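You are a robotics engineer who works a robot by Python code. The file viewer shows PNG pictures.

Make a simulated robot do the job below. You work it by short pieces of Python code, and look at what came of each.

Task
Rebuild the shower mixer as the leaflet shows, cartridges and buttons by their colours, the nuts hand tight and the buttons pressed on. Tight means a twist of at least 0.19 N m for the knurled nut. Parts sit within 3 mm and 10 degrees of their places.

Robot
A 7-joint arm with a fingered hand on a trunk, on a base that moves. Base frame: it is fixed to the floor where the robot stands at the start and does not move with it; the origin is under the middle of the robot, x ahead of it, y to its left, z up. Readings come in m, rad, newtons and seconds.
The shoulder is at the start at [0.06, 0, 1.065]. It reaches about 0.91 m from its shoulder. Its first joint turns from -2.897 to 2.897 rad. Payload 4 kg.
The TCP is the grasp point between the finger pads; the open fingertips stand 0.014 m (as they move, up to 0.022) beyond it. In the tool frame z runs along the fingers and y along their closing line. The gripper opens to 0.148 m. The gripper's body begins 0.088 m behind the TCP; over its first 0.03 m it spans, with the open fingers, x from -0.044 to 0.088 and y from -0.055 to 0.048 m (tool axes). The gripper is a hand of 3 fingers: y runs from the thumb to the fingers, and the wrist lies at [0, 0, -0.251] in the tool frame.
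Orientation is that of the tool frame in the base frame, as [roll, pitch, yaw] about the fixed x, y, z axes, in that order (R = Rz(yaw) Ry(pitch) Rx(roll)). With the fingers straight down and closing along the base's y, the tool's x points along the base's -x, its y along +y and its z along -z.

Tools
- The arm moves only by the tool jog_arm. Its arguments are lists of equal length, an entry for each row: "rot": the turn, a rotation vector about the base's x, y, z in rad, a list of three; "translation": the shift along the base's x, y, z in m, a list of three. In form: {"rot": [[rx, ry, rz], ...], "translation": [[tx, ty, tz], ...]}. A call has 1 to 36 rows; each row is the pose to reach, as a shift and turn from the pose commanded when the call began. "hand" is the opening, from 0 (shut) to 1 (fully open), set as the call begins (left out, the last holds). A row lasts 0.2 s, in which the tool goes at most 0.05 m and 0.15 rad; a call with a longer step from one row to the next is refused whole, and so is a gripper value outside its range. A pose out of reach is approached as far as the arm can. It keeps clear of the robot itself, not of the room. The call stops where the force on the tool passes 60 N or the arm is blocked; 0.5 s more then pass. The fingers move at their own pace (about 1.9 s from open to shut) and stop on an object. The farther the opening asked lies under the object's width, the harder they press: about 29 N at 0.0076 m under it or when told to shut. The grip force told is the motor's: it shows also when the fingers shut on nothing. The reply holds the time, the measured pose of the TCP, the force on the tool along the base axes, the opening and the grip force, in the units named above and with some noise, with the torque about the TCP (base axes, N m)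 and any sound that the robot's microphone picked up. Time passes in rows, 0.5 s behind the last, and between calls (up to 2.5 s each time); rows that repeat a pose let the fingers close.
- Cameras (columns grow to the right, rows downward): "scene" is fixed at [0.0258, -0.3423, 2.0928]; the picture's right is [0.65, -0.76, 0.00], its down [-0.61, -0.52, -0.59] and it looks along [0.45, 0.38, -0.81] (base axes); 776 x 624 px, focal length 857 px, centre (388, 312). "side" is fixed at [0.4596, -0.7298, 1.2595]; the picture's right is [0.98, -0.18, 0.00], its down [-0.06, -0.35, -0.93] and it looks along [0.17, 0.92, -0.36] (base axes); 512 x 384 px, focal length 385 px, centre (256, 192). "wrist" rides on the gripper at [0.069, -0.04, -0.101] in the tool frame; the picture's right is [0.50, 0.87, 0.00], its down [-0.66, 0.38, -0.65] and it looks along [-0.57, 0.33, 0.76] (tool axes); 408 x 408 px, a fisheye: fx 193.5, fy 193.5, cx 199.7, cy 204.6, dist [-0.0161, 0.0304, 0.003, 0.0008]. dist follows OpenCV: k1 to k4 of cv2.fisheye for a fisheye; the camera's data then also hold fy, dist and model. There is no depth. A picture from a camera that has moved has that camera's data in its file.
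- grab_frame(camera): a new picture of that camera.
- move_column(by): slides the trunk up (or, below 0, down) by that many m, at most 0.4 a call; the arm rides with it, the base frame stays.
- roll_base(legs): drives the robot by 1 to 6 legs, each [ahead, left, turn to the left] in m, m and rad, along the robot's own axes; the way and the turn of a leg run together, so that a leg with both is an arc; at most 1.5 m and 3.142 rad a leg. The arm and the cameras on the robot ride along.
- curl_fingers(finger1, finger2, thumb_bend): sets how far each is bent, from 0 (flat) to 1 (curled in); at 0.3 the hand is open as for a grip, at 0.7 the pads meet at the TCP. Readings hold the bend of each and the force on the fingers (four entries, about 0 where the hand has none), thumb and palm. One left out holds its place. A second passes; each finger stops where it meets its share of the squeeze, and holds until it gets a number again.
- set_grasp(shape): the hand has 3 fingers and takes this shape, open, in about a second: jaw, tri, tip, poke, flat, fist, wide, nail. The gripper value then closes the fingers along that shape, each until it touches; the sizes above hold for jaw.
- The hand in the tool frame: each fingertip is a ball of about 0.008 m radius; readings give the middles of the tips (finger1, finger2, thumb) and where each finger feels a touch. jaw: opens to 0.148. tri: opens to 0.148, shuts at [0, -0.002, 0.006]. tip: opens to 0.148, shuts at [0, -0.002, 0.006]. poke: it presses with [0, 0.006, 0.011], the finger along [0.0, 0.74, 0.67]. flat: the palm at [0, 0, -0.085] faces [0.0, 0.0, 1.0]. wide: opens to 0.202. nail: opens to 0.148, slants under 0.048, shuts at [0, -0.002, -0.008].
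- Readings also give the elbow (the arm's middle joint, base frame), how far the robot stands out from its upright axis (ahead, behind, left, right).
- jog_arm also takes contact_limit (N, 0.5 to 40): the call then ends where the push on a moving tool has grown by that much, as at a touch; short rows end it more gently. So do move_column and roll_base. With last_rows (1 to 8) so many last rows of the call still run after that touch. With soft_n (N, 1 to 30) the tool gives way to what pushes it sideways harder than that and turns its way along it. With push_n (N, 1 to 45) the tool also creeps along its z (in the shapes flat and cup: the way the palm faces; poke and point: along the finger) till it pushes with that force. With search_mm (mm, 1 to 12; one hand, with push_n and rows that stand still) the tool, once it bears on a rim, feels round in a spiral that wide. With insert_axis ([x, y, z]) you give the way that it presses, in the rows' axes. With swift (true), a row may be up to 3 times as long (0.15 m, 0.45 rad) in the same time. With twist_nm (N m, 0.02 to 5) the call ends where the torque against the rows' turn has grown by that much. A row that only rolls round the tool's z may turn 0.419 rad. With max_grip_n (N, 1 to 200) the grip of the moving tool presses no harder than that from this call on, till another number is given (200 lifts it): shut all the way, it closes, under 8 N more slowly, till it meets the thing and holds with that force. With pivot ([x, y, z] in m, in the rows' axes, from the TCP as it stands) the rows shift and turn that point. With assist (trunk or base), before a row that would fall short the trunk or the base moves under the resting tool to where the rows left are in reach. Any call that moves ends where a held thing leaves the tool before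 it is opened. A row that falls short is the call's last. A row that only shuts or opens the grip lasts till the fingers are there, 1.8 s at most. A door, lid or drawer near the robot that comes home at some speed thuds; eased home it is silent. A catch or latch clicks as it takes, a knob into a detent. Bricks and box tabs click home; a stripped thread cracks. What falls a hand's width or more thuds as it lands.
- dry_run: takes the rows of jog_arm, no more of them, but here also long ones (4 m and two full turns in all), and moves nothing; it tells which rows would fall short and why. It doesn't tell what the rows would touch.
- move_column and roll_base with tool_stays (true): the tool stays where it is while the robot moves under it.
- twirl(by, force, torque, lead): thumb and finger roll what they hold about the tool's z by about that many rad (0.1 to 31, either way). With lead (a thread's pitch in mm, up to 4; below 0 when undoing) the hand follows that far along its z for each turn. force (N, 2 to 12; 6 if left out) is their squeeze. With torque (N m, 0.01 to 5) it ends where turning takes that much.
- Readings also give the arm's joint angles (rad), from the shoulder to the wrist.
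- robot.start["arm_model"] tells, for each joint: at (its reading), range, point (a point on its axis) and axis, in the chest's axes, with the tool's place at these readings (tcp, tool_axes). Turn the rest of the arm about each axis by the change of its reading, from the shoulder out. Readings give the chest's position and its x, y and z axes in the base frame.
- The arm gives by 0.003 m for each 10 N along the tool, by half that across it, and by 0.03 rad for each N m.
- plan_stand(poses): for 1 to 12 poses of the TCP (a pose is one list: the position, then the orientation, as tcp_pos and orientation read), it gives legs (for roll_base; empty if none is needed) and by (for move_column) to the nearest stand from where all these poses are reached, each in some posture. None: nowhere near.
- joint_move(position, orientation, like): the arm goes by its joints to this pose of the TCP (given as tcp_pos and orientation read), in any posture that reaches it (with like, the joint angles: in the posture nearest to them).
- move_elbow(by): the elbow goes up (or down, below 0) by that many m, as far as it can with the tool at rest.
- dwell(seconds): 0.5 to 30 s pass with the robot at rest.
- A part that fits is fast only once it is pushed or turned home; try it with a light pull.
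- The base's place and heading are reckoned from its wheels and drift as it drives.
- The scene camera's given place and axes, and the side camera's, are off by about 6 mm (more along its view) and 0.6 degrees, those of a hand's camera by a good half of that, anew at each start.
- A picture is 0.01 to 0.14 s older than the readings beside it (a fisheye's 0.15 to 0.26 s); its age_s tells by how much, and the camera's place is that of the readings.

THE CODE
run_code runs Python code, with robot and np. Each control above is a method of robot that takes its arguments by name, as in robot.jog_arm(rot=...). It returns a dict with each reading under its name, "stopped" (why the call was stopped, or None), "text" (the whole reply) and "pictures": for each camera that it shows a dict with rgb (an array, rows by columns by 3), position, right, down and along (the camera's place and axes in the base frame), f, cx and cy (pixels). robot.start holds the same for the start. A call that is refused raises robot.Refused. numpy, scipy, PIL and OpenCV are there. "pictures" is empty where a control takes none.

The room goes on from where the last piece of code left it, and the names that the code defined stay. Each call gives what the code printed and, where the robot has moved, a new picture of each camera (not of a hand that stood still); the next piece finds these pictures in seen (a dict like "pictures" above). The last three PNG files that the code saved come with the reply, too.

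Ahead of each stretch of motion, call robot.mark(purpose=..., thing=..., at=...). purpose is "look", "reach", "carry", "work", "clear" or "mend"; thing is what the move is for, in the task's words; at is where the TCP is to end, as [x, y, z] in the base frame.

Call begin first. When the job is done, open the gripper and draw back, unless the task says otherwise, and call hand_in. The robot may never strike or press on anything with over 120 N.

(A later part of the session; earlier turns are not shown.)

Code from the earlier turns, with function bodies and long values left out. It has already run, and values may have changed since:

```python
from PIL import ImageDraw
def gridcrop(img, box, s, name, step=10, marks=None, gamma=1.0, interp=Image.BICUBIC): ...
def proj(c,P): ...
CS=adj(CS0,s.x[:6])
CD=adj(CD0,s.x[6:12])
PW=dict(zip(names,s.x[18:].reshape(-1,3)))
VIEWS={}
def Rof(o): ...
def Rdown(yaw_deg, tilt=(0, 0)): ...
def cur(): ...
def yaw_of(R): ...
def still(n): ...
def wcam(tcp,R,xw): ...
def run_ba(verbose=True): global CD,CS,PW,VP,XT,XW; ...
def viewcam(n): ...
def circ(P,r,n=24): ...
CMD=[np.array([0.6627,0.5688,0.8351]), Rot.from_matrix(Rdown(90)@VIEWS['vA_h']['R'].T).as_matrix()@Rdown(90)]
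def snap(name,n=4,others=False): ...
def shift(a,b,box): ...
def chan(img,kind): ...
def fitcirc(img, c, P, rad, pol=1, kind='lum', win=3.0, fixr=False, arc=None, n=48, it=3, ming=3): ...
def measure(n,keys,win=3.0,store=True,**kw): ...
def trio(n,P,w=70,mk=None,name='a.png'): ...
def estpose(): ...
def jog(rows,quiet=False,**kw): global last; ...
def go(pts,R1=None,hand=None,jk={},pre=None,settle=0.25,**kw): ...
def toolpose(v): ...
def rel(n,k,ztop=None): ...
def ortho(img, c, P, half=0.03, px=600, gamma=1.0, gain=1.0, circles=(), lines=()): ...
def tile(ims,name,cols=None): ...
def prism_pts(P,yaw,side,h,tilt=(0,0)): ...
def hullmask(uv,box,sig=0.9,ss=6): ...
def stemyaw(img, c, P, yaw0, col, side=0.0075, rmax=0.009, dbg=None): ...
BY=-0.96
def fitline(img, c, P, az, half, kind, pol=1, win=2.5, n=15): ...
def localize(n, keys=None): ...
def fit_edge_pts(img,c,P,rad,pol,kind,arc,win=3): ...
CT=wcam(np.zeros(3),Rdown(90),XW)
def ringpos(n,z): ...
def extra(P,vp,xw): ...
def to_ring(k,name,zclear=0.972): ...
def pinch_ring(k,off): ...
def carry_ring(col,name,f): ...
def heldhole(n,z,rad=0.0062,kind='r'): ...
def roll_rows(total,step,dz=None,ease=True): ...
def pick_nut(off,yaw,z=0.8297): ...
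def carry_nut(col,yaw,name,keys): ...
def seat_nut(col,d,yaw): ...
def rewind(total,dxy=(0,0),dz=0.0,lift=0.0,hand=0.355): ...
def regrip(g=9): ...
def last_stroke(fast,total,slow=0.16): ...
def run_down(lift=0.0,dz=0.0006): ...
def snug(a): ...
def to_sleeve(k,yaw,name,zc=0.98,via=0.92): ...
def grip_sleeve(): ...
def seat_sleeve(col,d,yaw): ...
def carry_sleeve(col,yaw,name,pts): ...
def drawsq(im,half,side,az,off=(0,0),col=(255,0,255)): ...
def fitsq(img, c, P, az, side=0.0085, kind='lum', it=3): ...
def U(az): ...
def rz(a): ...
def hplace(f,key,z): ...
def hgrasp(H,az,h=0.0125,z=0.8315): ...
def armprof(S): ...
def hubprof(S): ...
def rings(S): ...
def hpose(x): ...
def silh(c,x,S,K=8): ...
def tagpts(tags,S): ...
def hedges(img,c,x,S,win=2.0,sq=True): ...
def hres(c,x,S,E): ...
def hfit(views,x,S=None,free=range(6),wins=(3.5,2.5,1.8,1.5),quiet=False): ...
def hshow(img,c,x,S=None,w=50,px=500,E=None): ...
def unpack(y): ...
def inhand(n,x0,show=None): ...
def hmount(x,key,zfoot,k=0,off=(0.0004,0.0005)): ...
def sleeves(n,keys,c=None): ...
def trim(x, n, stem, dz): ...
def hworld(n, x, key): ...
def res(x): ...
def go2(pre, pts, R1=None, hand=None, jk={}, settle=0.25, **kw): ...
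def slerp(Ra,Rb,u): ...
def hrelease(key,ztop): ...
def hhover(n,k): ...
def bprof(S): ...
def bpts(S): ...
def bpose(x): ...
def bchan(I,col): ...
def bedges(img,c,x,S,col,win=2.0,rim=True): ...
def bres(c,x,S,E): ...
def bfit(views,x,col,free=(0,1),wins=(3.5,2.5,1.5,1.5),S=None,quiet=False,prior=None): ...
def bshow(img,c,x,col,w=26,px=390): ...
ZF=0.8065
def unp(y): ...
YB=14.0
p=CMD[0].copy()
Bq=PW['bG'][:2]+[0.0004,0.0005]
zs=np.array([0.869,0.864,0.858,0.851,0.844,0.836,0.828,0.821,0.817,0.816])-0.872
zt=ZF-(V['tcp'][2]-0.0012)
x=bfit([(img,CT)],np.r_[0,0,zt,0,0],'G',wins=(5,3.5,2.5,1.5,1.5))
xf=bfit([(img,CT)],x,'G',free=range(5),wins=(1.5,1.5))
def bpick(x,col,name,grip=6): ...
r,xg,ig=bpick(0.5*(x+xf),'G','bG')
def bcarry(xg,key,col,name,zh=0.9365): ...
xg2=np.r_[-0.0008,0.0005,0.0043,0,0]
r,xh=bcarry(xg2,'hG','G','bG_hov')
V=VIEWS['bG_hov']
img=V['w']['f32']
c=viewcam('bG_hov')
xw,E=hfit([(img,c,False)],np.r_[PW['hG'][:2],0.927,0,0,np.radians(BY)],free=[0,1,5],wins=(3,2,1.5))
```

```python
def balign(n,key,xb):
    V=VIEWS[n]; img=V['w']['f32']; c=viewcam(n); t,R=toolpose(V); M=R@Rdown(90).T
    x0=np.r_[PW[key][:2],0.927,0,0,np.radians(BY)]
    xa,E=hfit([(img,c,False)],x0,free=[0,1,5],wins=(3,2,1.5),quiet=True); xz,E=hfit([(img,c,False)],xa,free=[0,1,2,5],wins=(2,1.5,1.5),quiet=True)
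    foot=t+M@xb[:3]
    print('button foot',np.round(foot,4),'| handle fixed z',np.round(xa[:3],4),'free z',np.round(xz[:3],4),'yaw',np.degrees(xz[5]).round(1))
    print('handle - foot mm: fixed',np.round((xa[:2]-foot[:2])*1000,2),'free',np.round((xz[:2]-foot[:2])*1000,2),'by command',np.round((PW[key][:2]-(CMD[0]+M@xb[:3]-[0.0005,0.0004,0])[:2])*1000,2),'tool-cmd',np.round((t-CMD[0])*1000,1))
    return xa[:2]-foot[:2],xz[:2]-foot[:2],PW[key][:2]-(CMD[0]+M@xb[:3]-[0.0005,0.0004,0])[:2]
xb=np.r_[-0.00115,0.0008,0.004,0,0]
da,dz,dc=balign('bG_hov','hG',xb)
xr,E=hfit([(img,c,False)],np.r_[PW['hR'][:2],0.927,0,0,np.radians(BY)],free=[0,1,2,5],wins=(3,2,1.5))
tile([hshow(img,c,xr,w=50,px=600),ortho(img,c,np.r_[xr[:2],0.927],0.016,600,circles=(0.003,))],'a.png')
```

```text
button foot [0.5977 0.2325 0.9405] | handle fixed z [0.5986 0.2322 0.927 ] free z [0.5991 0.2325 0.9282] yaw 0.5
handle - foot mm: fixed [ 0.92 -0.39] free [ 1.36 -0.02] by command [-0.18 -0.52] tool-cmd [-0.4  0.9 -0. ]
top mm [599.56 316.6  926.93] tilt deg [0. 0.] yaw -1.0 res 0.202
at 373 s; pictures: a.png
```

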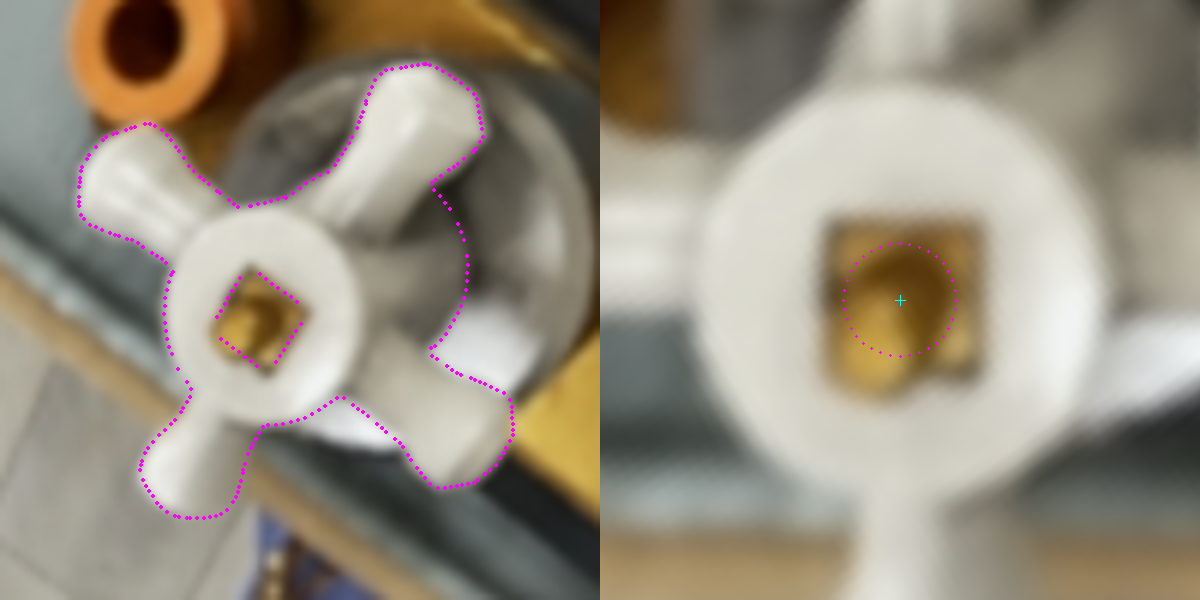

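```python
P=CMD[0]+[0.0006,-0.0005,0]
r=go([np.r_[P[:2],0.933],np.r_[P[:2],0.919]],Rdown(YB),jk=dict(contact_limit=4),vmax=0.003,settle=0,blend=0.001)
print(CMD[0],r['finger forces'],r['fingertips'],r.get('touch'))
snap('bG_on',6,True); img=VIEWS['bG_on']['w']['f32']
xo=bfit([(img,CT)],xh,'G',free=range(5),wins=(3,2,1.5,1.5))
trio('bG_on',np.r_[PW['hG'][:2],0.927],50)
```

```text
6 rows: stopped in row 6: the force on the tool changed by as much a | t 374.3 pos [0.5967, 0.2299, 0.923] ori [3.138, -0.003, 0.25] F [-0.2, 0.0, -0.7] M [-0.01, 0.01, 0.03] gap 0.0172 grip 5.6 | meas-cmd mm [-1.5  0.1  0.8] [-3. -4.  6.] {'touch': [[0.0099, 0.0042, -0.0082], [-0.0087, 0.0047, -0.0089], [0.0011, -0.0114, -0.0085]], 'heard': 'snap'}
[0.5982 0.2298 0.9222] [5.0, 4.5, 0.0, 0.0, 4.7, 0.0] [[0.0128, 0.0067, -0.0087], [-0.013, 0.0071, -0.0087], [0.0003, -0.0172, -0.0093]] [[0.0099, 0.0042, -0.0082], [-0.0087, 0.0047, -0.0089], [0.0011, -0.0114, -0.0085]]
foot mm [-1.96  2.49  6.85] tilt deg [ 2.1 -0.2] res 0.115
at 374 s; pictures: scene, wrist, side, a.png
```

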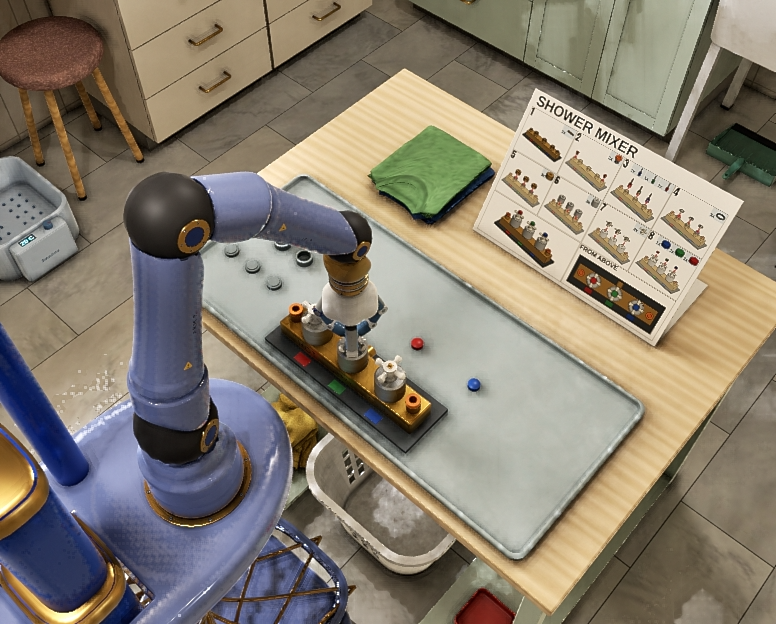

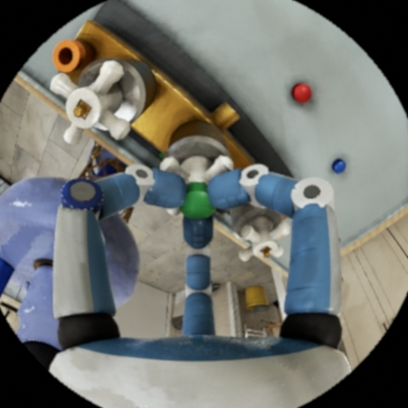

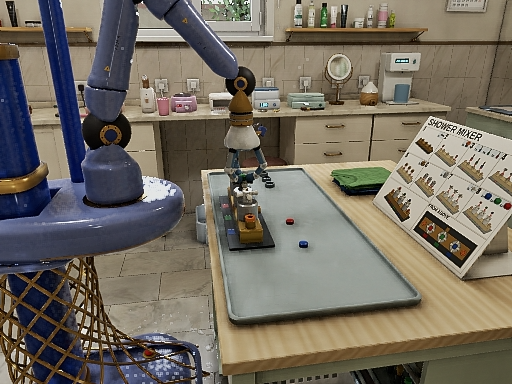

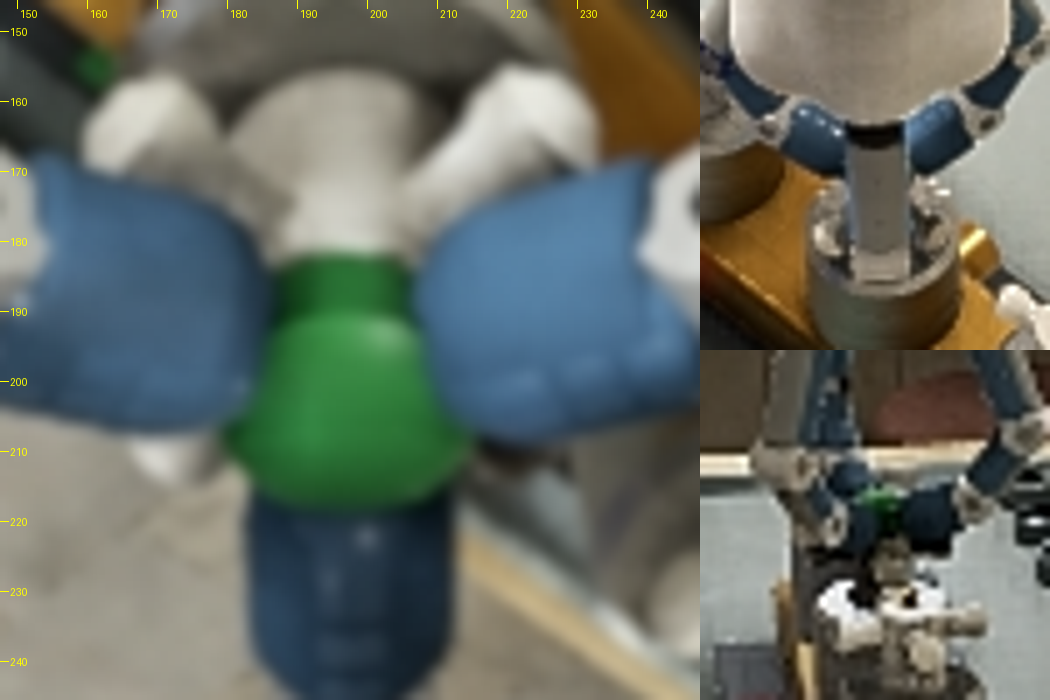

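```python
robot.mark(purpose='work',thing='green button',at=(CMD[0]-[0,0,0.001]).tolist())
r=jog(still(3),push_n=8)
print(CMD[0],r['finger forces'],r['fingertips'],r.get('touch'))
snap('bG_push',6,True); img=VIEWS['bG_push']['w']['f32']
xo=bfit([(img,CT)],xo,'G',free=range(5),wins=(3,2,1.5,1.5))
tile([gridcrop(VIEWS[n]['w']['rgb'],(150,140,250,240),7,None) for n in ['bG_on','bG_push']],'a.png')
```

```text
3 rows: ok | t 375.1 pos [0.5983, 0.2298, 0.9232] ori [3.138, -0.005, 0.25] F [-0.9, -0.7, 7.7] M [-0.04, 0.04, -0.02] gap 0.018 grip 5.7 | meas-cmd mm [ 0.1 -0.   2.8] [-2. -6.  6.] {'mean force': [-0.42, -0.45, 5.69], 'touch': [[0.0086, 0.0043, -0.0086], [-0.0105, 0.0049, -0.007], [0.0002, -0.0119, -0.009]]}
[0.5982 0.2298 0.9204] [5.8, 9.1, 0.0, 0.0, 5.3, 0.1] [[0.0128, 0.0067, -0.0087], [-0.0124, 0.0071, -0.0107], [-0.0003, -0.0165, -0.0103]] [[0.0086, 0.0043, -0.0086], [-0.0105, 0.0049, -0.007], [0.0002, -0.0119, -0.009]]
foot mm [-2.63  3.37  8.71] tilt deg [2.2 0.6] res 0.102
at 375 s; pictures: scene, wrist, side, a.png
```

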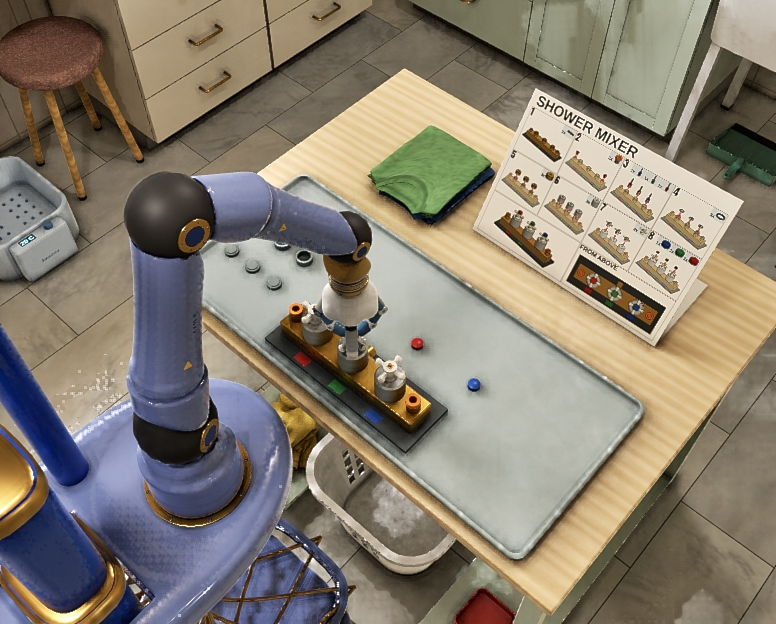

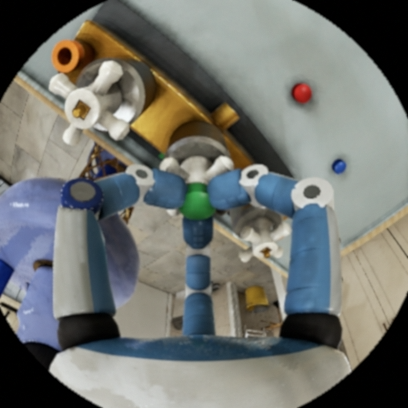

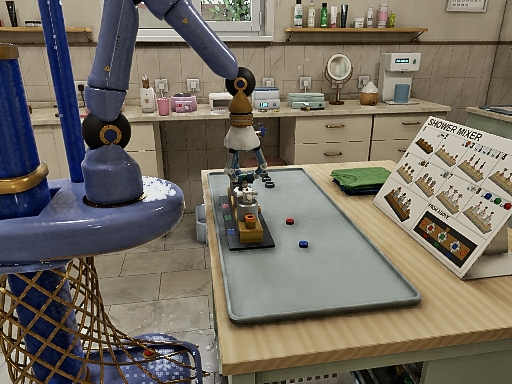

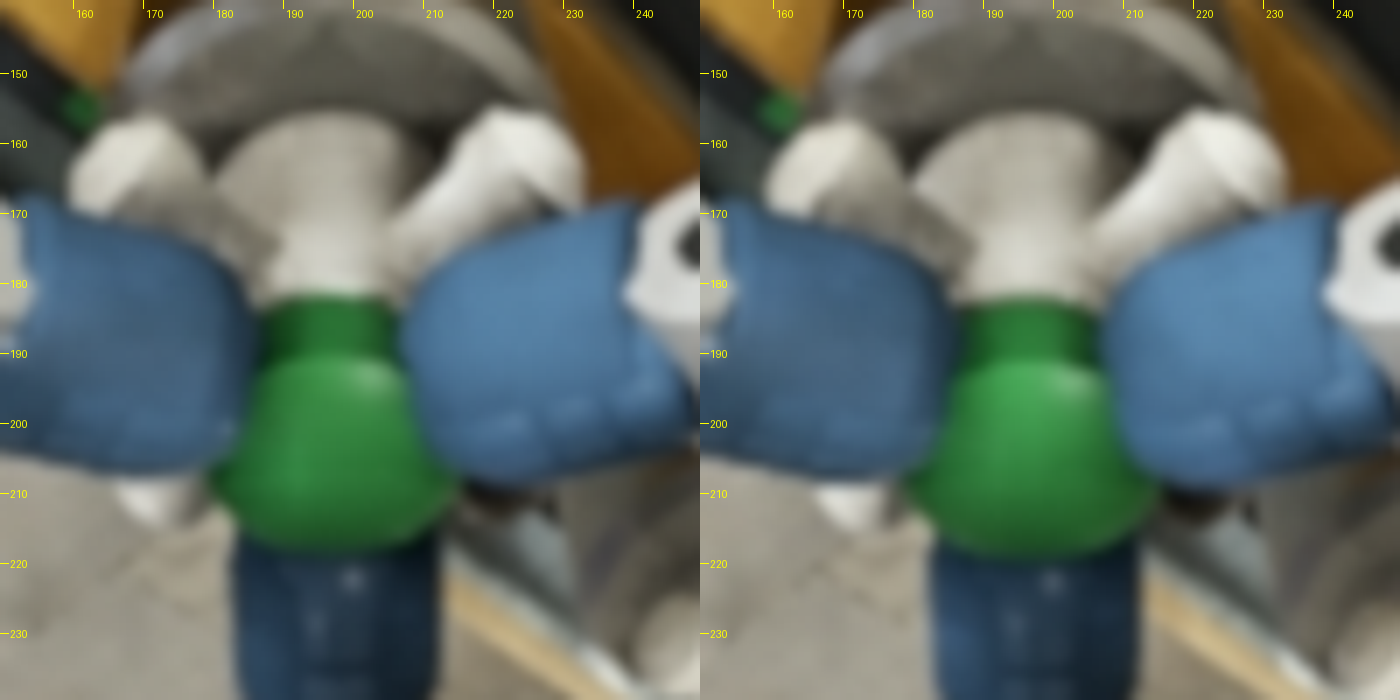

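```python
def breach(k,via):
    col=k[1]; p=CMD[0].copy(); Bq=PW[k][:2]+[0.0005,0.0]
    robot.mark(purpose='reach',thing={'R':'red','G':'green','B':'blue'}[col]+' button',at=[Bq[0],Bq[1],0.805])
    r=go([np.r_[p[:2],0.968],via,np.r_[Bq,0.865],np.r_[Bq,0.816]],Rdown(YB),hand=0.225,pre=[[0,0,0.003],[0,0,0.007]],vend=0.010,acc=0.016,blend=0.025)
    print(r['fingertips'])
    snap(k+'_h',6,True); V=VIEWS[k+'_h']; img=V['w']['f32']; zt=ZF-(V['tcp'][2]-0.0012)
    x=bfit([(img,CT)],np.r_[0,0,zt,0,0],col,wins=(5,3.5,2.5,1.5,1.5)); xf=bfit([(img,CT)],x,col,free=range(5),wins=(1.5,1.5))
    return x,xf,bshow(img,CT,x,col,w=50,px=600)
x,xf,ih=breach('bB',[0.70,0.084,0.935])
V=VIEWS['bB_h']; u=proj(CS,np.r_[PW['hG'][:2],0.92])[0].astype(int); u2=proj(CD,np.r_[PW['hG'][:2],0.92])[0].astype(int)
tile([ih,gridcrop(V['sc']['rgb'],(u[0]-60,u[1]-60,u[0]+60,u[1]+60),5,None,step=0)],'a.png')
```

```text
14 rows: ok | t 378.2 pos [0.7187, 0.0581, 0.8169] ori [3.141, -0.002, 0.248] F [-0.3, 0.7, -0.3] M [-0.01, 0.02, 0.02] gap 0.0325 grip 0.0 | meas-cmd mm [ 0.1 -0.1  0.9] [-0. -2.  4.] {}
[[0.0209, 0.012, -0.008], [-0.0213, 0.0123, -0.0083], [-0.0003, -0.025, -0.008]]
foot mm [ 0.5  -1.07 -9.2 ] tilt deg [0. 0.] res 0.108
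foot mm [-0.09  0.13 -7.09] tilt deg [ 0.2 -0.6] res 0.073
at 378 s; pictures: scene, wrist, side, a.png
```

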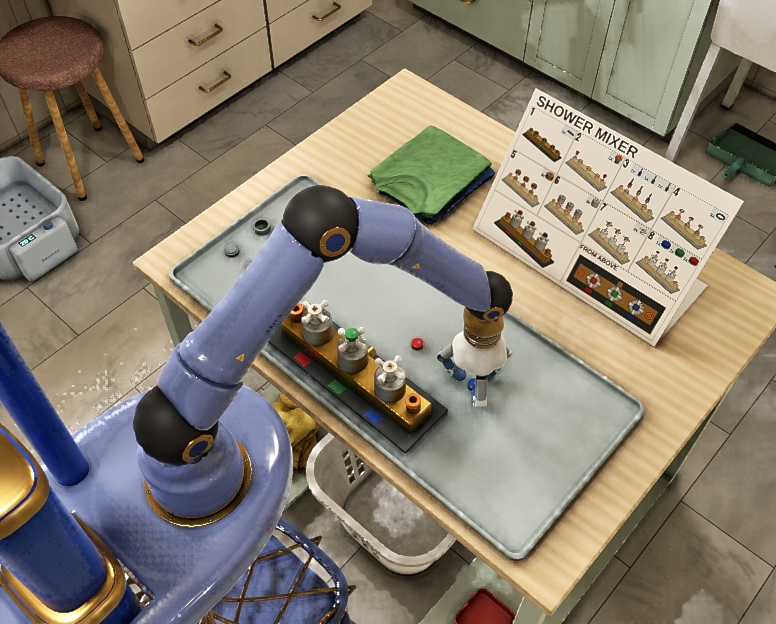

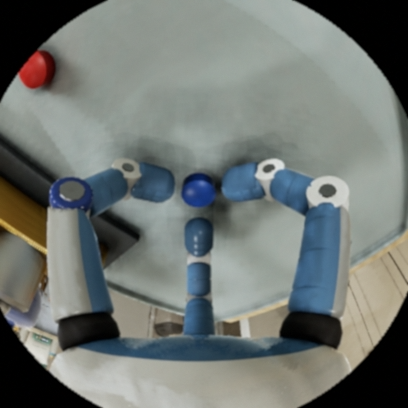

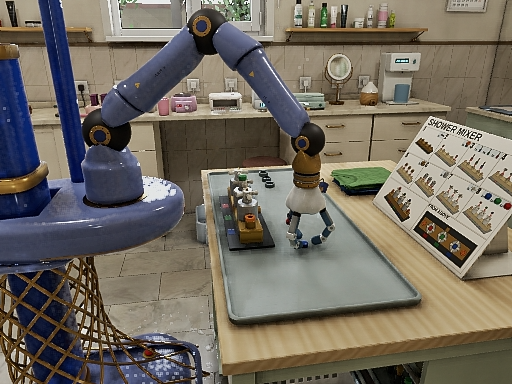

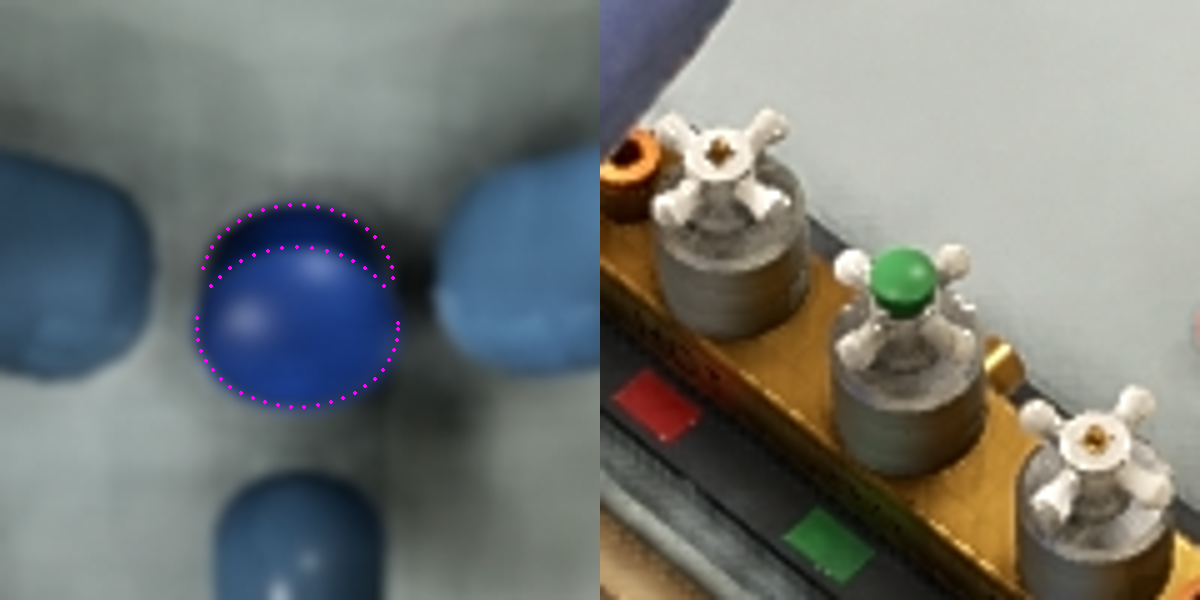

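```python
r,xg,ig=bpick(0.5*(x+xf),'B','bB'); ims=[ig]
ff=np.array(r['finger forces'])[[0,1,4]]
if ff.min()>2.5 and 0.016<r['finger_gap']<0.025 and np.abs(xg[3:5]).max()<0.1:
    r,xh=bcarry(np.r_[-0.0011,0.0007,0.004,0,0],'hB','B','bB_hov')
    V=VIEWS['bB_hov']; img=V['w']['f32']; c=viewcam('bB_hov')
    xw,E=hfit([(img,c,False)],np.r_[PW['hB'][:2],0.927,0,0,np.radians(BY)],free=[0,1,5],wins=(3,2,1.5))
    ims+=[bshow(img,CT,xh,'B',w=50,px=500),hshow(img,c,xw,w=50,px=500)]
tile(ims,'a.png')
```

```text
4 rows: stopped in row 4: the force on the tool changed by as much a | t 379.7 pos [0.7197, 0.0581, 0.8054] ori [3.139, -0.002, 0.248] F [0.3, 0.1, 0.5] M [0.0, -0.01, 0.0] gap 0.0334 grip 0.1 | meas-cmd mm [1.3 1.  0.8] [-2. -3.  4.] {'touch': [None, [-0.0195, 0.0073, 0.0], [-0.0003, -0.0237, 0.0]]}
5 rows: ok | t 381.7 pos [0.7174, 0.0575, 0.8043] ori [3.139, -0.002, 0.248] F [0.5, -0.5, 4.2] M [0.02, -0.01, -0.01] gap 0.0195 grip 6.4 | meas-cmd mm [-1.   0.4  1.8] [-2. -3.  4.] {'mean force': [0.06, -0.12, 2.61], 'touch': [[0.0092, 0.0049, -0.0068], [-0.0107, 0.0067, -0.0074], [0.0004, -0.0127, -0.0088]]}
[0.71, 0.71, 0.58] [5.7, 6.2, 0.0, 0.0, 5.1, 0.1] [[0.0138, 0.0075, -0.009], [-0.0139, 0.0079, -0.0084], [-0.0002, -0.0185, -0.009]] [[0.0092, 0.0049, -0.0068], [-0.0107, 0.0067, -0.0074], [0.0004, -0.0127, -0.0088]]
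foot mm [-0.97  1.02  5.08] tilt deg [ 1.2 -0.8] res 0.065
14 rows: ok | t 384.9 pos [0.5956, 0.1458, 0.9379] ori [3.141, -0.002, 0.248] F [0.6, 0.7, -0.3] M [0.0, 0.02, 0.04] gap 0.0192 grip 5.8 | meas-cmd mm [-0.5  0.9  1.4] [-0. -2.  4.] {'touch': [[0.01, 0.004, -0.0091], [-0.0085, 0.0042, -0.0089], [0.0011, -0.0121, -0.0082]]}
[4.3, 4.2, 0.0, 0.0, 4.4, 0.0] [[0.0138, 0.0075, -0.009], [-0.0142, 0.0074, -0.0088], [-0.0004, -0.0178, -0.008]] [[0.01, 0.004, -0.0091], [-0.0085, 0.0042, -0.0089], [0.0011, -0.0121, -0.0082]]
foot mm [-1.18  0.78  4.48] tilt deg [ 0.2 -1.4] res 0.115
top mm [595.8  146.95 927.  ] tilt deg [0. 0.] yaw 5.2 res 0.226
at 385 s; pictures: scene, wrist, side, a.png
```

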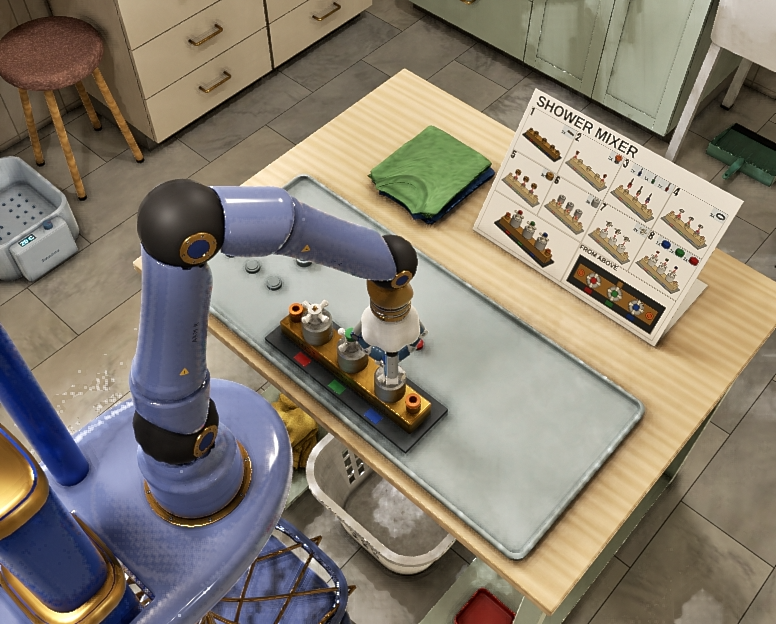

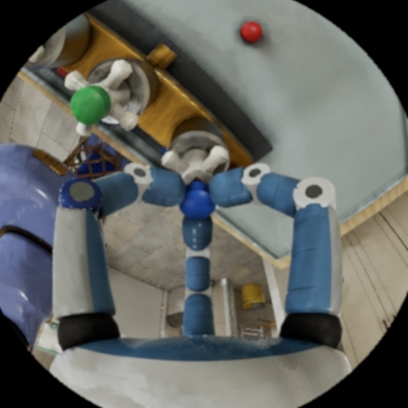

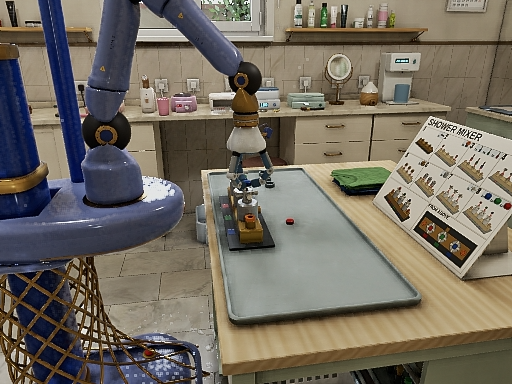

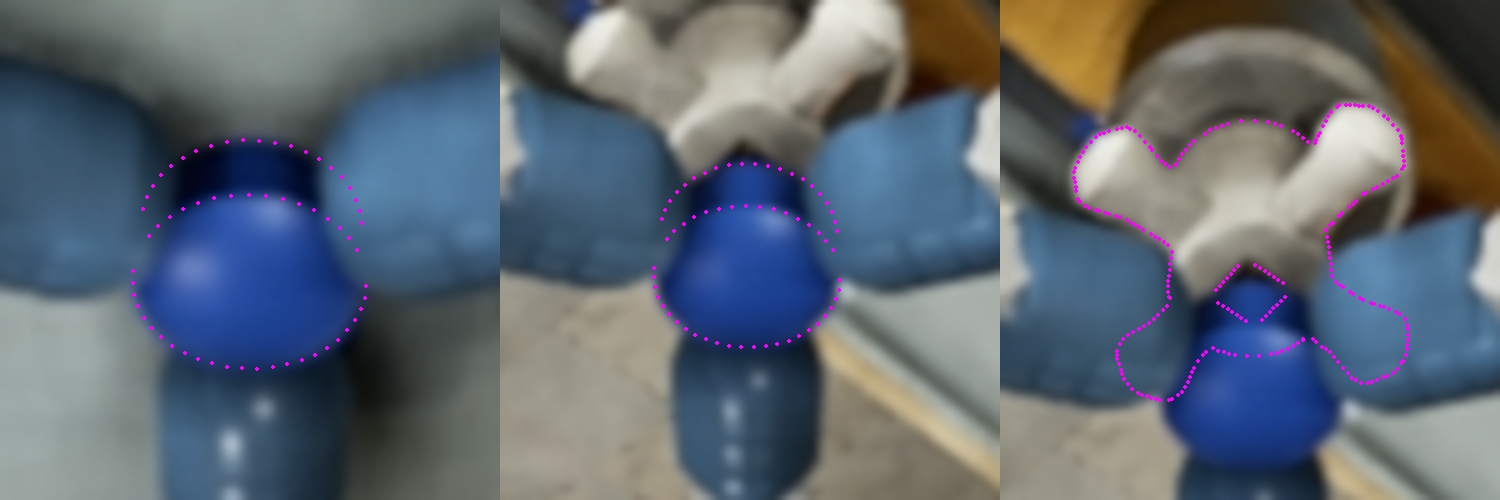

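```python
xb=np.r_[0.5*(xh[:3]+[-0.0011,0.0005,0.004]),0,0]; print(xb)
da,dz,dc=balign('bB_hov','hB',xb)
print('blue, free tilt'); xq,E=hfit([(img,c,False)],xw,wins=(2,1.5,1.5))
print('green'); xq2,E=hfit([(img,c,False)],np.r_[PW['hG'][:2],0.927,0,0,np.radians(BY)],free=[0,1,5],wins=(3,2,1.5))
print('tool yaw',yaw_of(toolpose(V)[1]))
ims=[]
for n in ['f_h','h3_l','h1_l','bG_h']:
    s_=VIEWS[n]['sc']['f32']
    for k in ['hR','hG','hB']:
        if n=='bG_h' or k=='hB':
            print(n,k,end=' '); xs_,E=hfit([(s_,CS,True)],np.r_[PW[k][:2],0.927,0,0,np.radians(BY)],free=[0,1,5],wins=(2,1.5,1.2))
            im=ortho(s_,CS,np.r_[xs_[:2],0.919],0.04,400); d=ImageDraw.Draw(im)
            for a in (BY,BY+90):
                u=U(a)*0.04*5000; d.line([(200+u[1],200+u[0]),(200-u[1],200-u[0])],fill=(255,0,255))
            d.text((5,5),n+k,fill=(255,0,0)); ims.append(im)
tile(ims,'a.png',3)
im=ortho(img,c,np.r_[xw[:2],0.919],0.045,700); d=ImageDraw.Draw(im)
for a in (BY,BY+90):
    u=U(a)*350; d.line([(350+u[1],350+u[0]),(350-u[1],350-u[0])],fill=(255,0,255))
im.save('b.png')
```

```text
[-0.0011  0.0006  0.0042  0.      0.    ]
button foot [0.5964 0.1469 0.9414] | handle fixed z [0.5958 0.147  0.927 ] free z [0.5965 0.1475 0.9289] yaw 5.2
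handle - foot mm: fixed [-0.62  0.08] free [0.12 0.59] by command [ 0.09 -0.13] tool-cmd [-0.   0.8  0.6]
blue, free tilt
top mm [596.57 147.43 928.94] tilt deg [0.2 0.1] yaw 5.1 res 0.149
green
top mm [597.7  231.55 927.  ] tilt deg [0. 0.] yaw 0.2 res 0.275
tool yaw 14.194574954326814
f_h hB top mm [595.  144.7 927. ] tilt deg [0. 0.] yaw 5.3 res 0.215
h3_l hB top mm [595.1  144.64 927.  ] tilt deg [0. 0.] yaw 5.2 res 0.248
h1_l hB top mm [595.17 144.8  927.  ] tilt deg [0. 0.] yaw 5.2 res 0.225
bG_h hR top mm [597.57 315.27 927.  ] tilt deg [0. 0.] yaw -0.9 res 0.205
bG_h hG top mm [596.64 229.46 927.  ] tilt deg [0. 0.] yaw 0.6 res 0.197
bG_h hB top mm [595.23 144.76 927.  ] tilt deg [0. 0.] yaw 5.3 res 0.246
at 385 s; pictures: a.png, b.png
```

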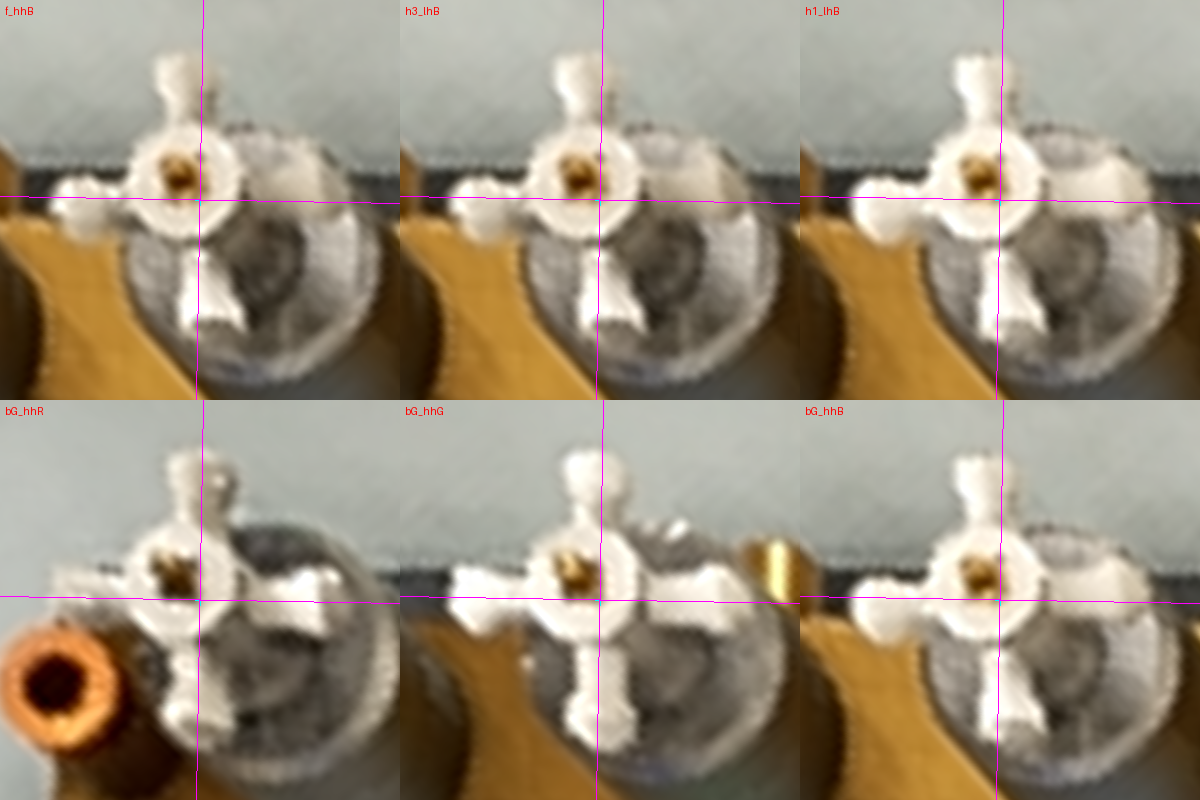

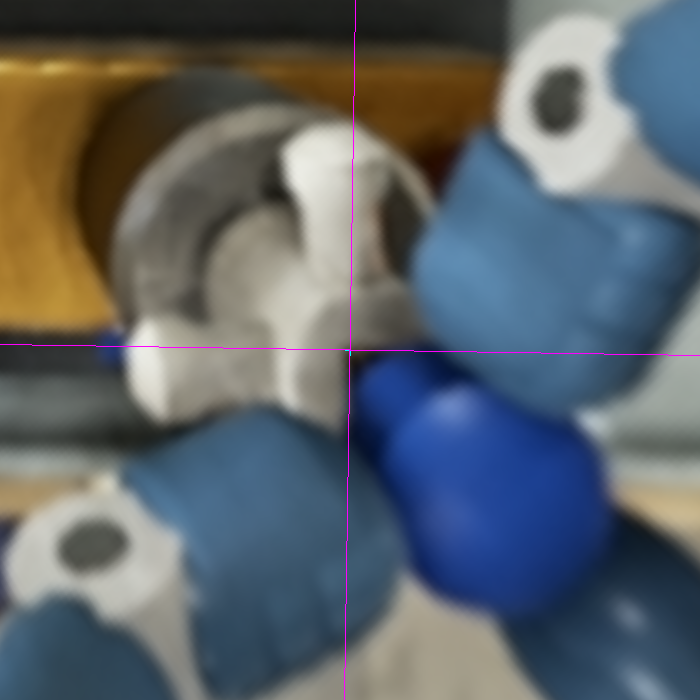

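```python
def bpress(key,col,d,xh,name):
    P=CMD[0]+np.r_[d,0]
    r=go([np.r_[P[:2],0.933],np.r_[P[:2],0.919]],Rdown(YB),jk=dict(contact_limit=4),vmax=0.003,settle=0,blend=0.001)
    print(CMD[0],r['finger forces'],r.get('touch'),'heard',r.get('heard'))
    if CMD[0][2]<0.9255:
        robot.mark(purpose='work',thing={'R':'red','G':'green','B':'blue'}[col]+' button',at=(CMD[0]-[0,0,0.001]).tolist())
        r=jog(still(3),push_n=8); print(CMD[0],r['finger forces'],r.get('touch'),'heard',r.get('heard'))
    snap(name,6,True); img=VIEWS[name]['w']['f32']
    xo=bfit([(img,CT)],xh,col,free=range(5),wins=(3,2,1.5,1.5))
    xq,E=hfit([(img,viewcam(name),False)],np.r_[PW[key][:2],0.927,0,0,np.radians(2)],free=[0,1,5],wins=(3,2,1.5))
    trio(name,np.r_[PW[key][:2],0.927],50)
    return r
r=bpress('hB','B',(da+dz+dc)/3,xh,'bB_on')
```

```text
6 rows: stopped in row 6: the force on the tool changed by as much a | t 386.9 pos [0.5966, 0.1461, 0.9227] ori [3.141, -0.002, 0.248] F [-0.3, 0.3, 2.5] M [0.0, 0.01, 0.0] gap 0.0177 grip 6.0 | meas-cmd mm [0.6 1.1 0.8] [-0. -2.  4.] {'touch': [[0.009, 0.0042, -0.0082], [-0.0105, 0.0052, -0.0084], [-0.0005, -0.0111, -0.0087]], 'heard': 'snap'}
[0.596  0.145  0.9219] [4.4, 4.1, 0.0, 0.0, 4.7, 0.0] [[0.009, 0.0042, -0.0082], [-0.0105, 0.0052, -0.0084], [-0.0005, -0.0111, -0.0087]] heard snap
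3 rows: ok | t 387.6 pos [0.5965, 0.1465, 0.9222] ori [3.139, -0.004, 0.248] F [0.0, 0.4, 5.3] M [0.0, 0.05, 0.0] gap 0.0176 grip 6.1 | meas-cmd mm [0.5 1.5 2.1] [-2. -5.  4.] {'mean force': [0.73, -0.48, 4.8], 'touch': [[0.0089, 0.0049, -0.009], [-0.0105, 0.0052, -0.0072], [-0.0009, -0.0108, -0.0081]]}
[0.596  0.145  0.9201] [5.4, 6.0, 0.1, 0.0, 5.8, 0.1] [[0.0089, 0.0049, -0.009], [-0.0105, 0.0052, -0.0072], [-0.0009, -0.0108, -0.0081]] heard None
foot mm [-1.79  1.08  6.91] tilt deg [-0.7  4.3] res 0.119
top mm [596.71 147.39 927.  ] tilt deg [0. 0.] yaw 5.1 res 0.199
at 388 s; pictures: scene, wrist, side, a.png
```

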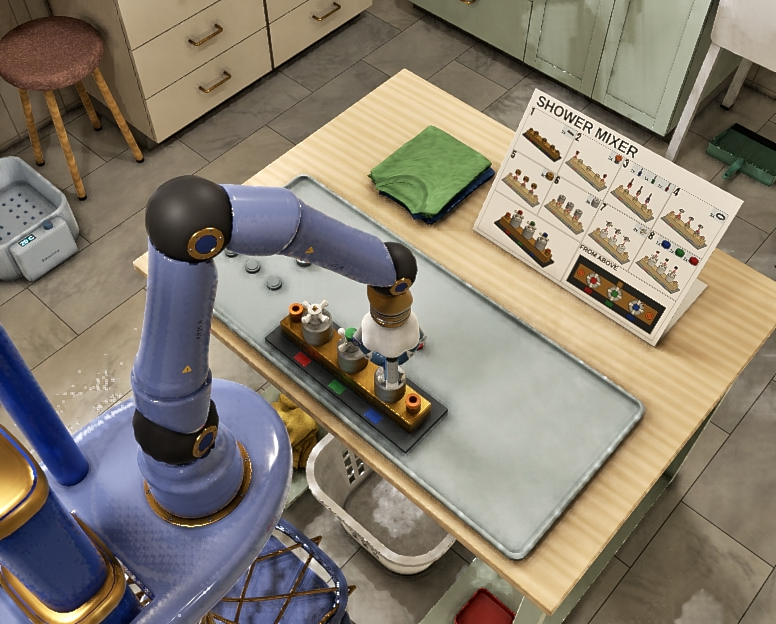

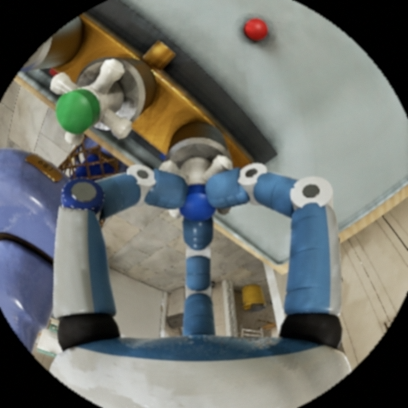

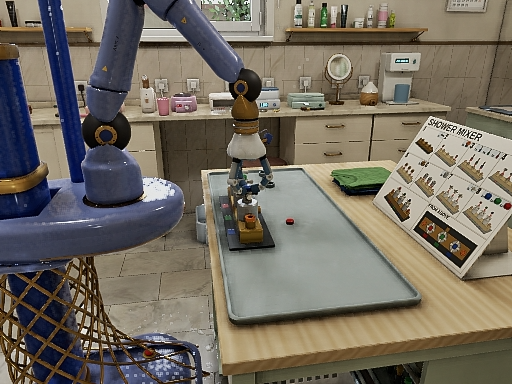

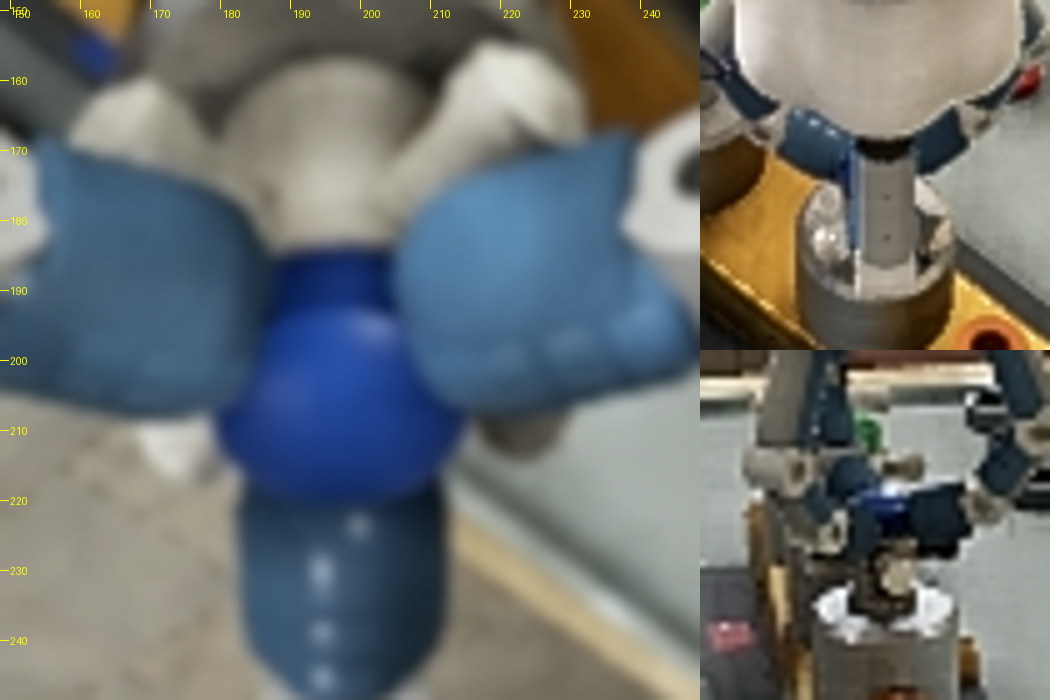

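```python
x,xf,ih=breach('bR',[0.708,0.184,0.942]); ims=[ih.resize((500,500))]
if np.abs(0.5*(x+xf)[:2]).max()<0.003:
    r,xg,ig=bpick(0.5*(x+xf),'R','bR'); ims.append(ig)
    ff=np.array(r['finger forces'])[[0,1,4]]
    if ff.min()>2.5 and 0.016<r['finger_gap']<0.025 and np.abs(xg[3:5]).max()<0.1:
        r,xh=bcarry(np.r_[-0.0011,0.0007,0.004,0,0],'hR','R','bR_hov')
        V=VIEWS['bR_hov']; img=V['w']['f32']; c=viewcam('bR_hov')
        xw,E=hfit([(img,c,False)],np.r_[PW['hR'][:2],0.927,0,0,np.radians(BY)],free=[0,1,5],wins=(3,2,1.5))
        ims+=[bshow(img,CT,xh,'R',w=50,px=500),hshow(img,c,xw,w=50,px=500)]
        xb=np.r_[0.5*(xh[:3]+[-0.0011,0.0005,0.004]),0,0]; da,dz,dc=balign('bR_hov','hR',xb)
tile(ims,'a.png',2)
```

```text
13 rows: ok | t 390.6 pos [0.7191, 0.1881, 0.8168] ori [3.14, -0.003, 0.249] F [0.3, 0.2, 0.5] M [-0.01, -0.01, 0.01] gap 0.0328 grip 0.0 | meas-cmd mm [-0.5  0.3  0.8] [-1. -3.  5.] {}
[[0.021, 0.0121, -0.0083], [-0.0212, 0.0124, -0.008], [-0.0002, -0.0245, -0.0076]]
foot mm [ 0.94 -0.35 -9.1 ] tilt deg [0. 0.] res 0.196
foot mm [ 0.55  0.72 -7.51] tilt deg [ 0.8 -1.1] res 0.108
4 rows: stopped in row 4: the force on the tool changed by as much a | t 392.2 pos [0.7198, 0.1867, 0.8054] ori [3.14, -0.005, 0.247] F [-0.4, 0.7, 1.2] M [0.03, 0.03, 0.06] gap 0.0335 grip 0.1 | meas-cmd mm [-0.4  0.4  0.8] [-0. -5.  3.] {'touch': [None, None, [0.0003, -0.0235, -0.0004]]}
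5 rows: ok | t 393.8 pos [0.7206, 0.1866, 0.8056] ori [3.138, -0.007, 0.247] F [0.7, -0.8, 3.9] M [-0.02, -0.02, -0.01] gap 0.0196 grip 6.7 | meas-cmd mm [0.4 0.3 1.7] [-2. -8.  3.] {'mean force': [0.08, -0.16, 2.89], 'touch': [[0.0108, 0.0054, -0.0067], [-0.0107, 0.0065, -0.0069], [0.0008, -0.012, -0.0079]]}
[0.71, 0.71, 0.58] [6.1, 5.8, 0.0, 0.1, 4.9, 0.0] [[0.0144, 0.0082, -0.0091], [-0.015, 0.0086, -0.0087], [0.0001, -0.017, -0.0093]] [[0.0108, 0.0054, -0.0067], [-0.0107, 0.0065, -0.0069], [0.0008, -0.012, -0.0079]]
foot mm [-0.47  0.31  4.74] tilt deg [ 0.1 -1.4] res 0.094
15 rows: ok | t 397.2 pos [0.5978, 0.3151, 0.9364] ori [3.138, -0.005, 0.247] F [-0.6, 0.0, -0.6] M [0.02, 0.01, 0.02] gap 0.0195 grip 6.1 | meas-cmd mm [-1.  -0.  -0.1] [-2. -6.  3.] {'touch': [[0.009, 0.0045, -0.0084], [-0.0089, 0.0062, -0.0082], [0.0002, -0.0113, -0.0085]]}
[4.1, 3.9, 0.0, 0.0, 3.7, 0.0] [[0.0144, 0.0082, -0.0091], [-0.015, 0.0086, -0.0087], [0.0001, -0.017, -0.0093]] [[0.009, 0.0045, -0.0084], [-0.0089, 0.0062, -0.0082], [0.0002, -0.0113, -0.0085]]
foot mm [-0.49 -0.05  3.75] tilt deg [ 0.  -0.4] res 0.148
top mm [598.67 317.59 927.  ] tilt deg [0. 0.] yaw -0.8 res 0.211
button foot [0.5982 0.3166 0.9393] | handle fixed z [0.5987 0.3176 0.927 ] free z [0.5993 0.318  0.9287] yaw -1.0
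handle - foot mm: fixed [0.46 0.98] free [1.07 1.43] by command [0.4 0.3] tool-cmd [-0.6  0.6 -1.1]
at 397 s; pictures: scene, wrist, side, a.png
```

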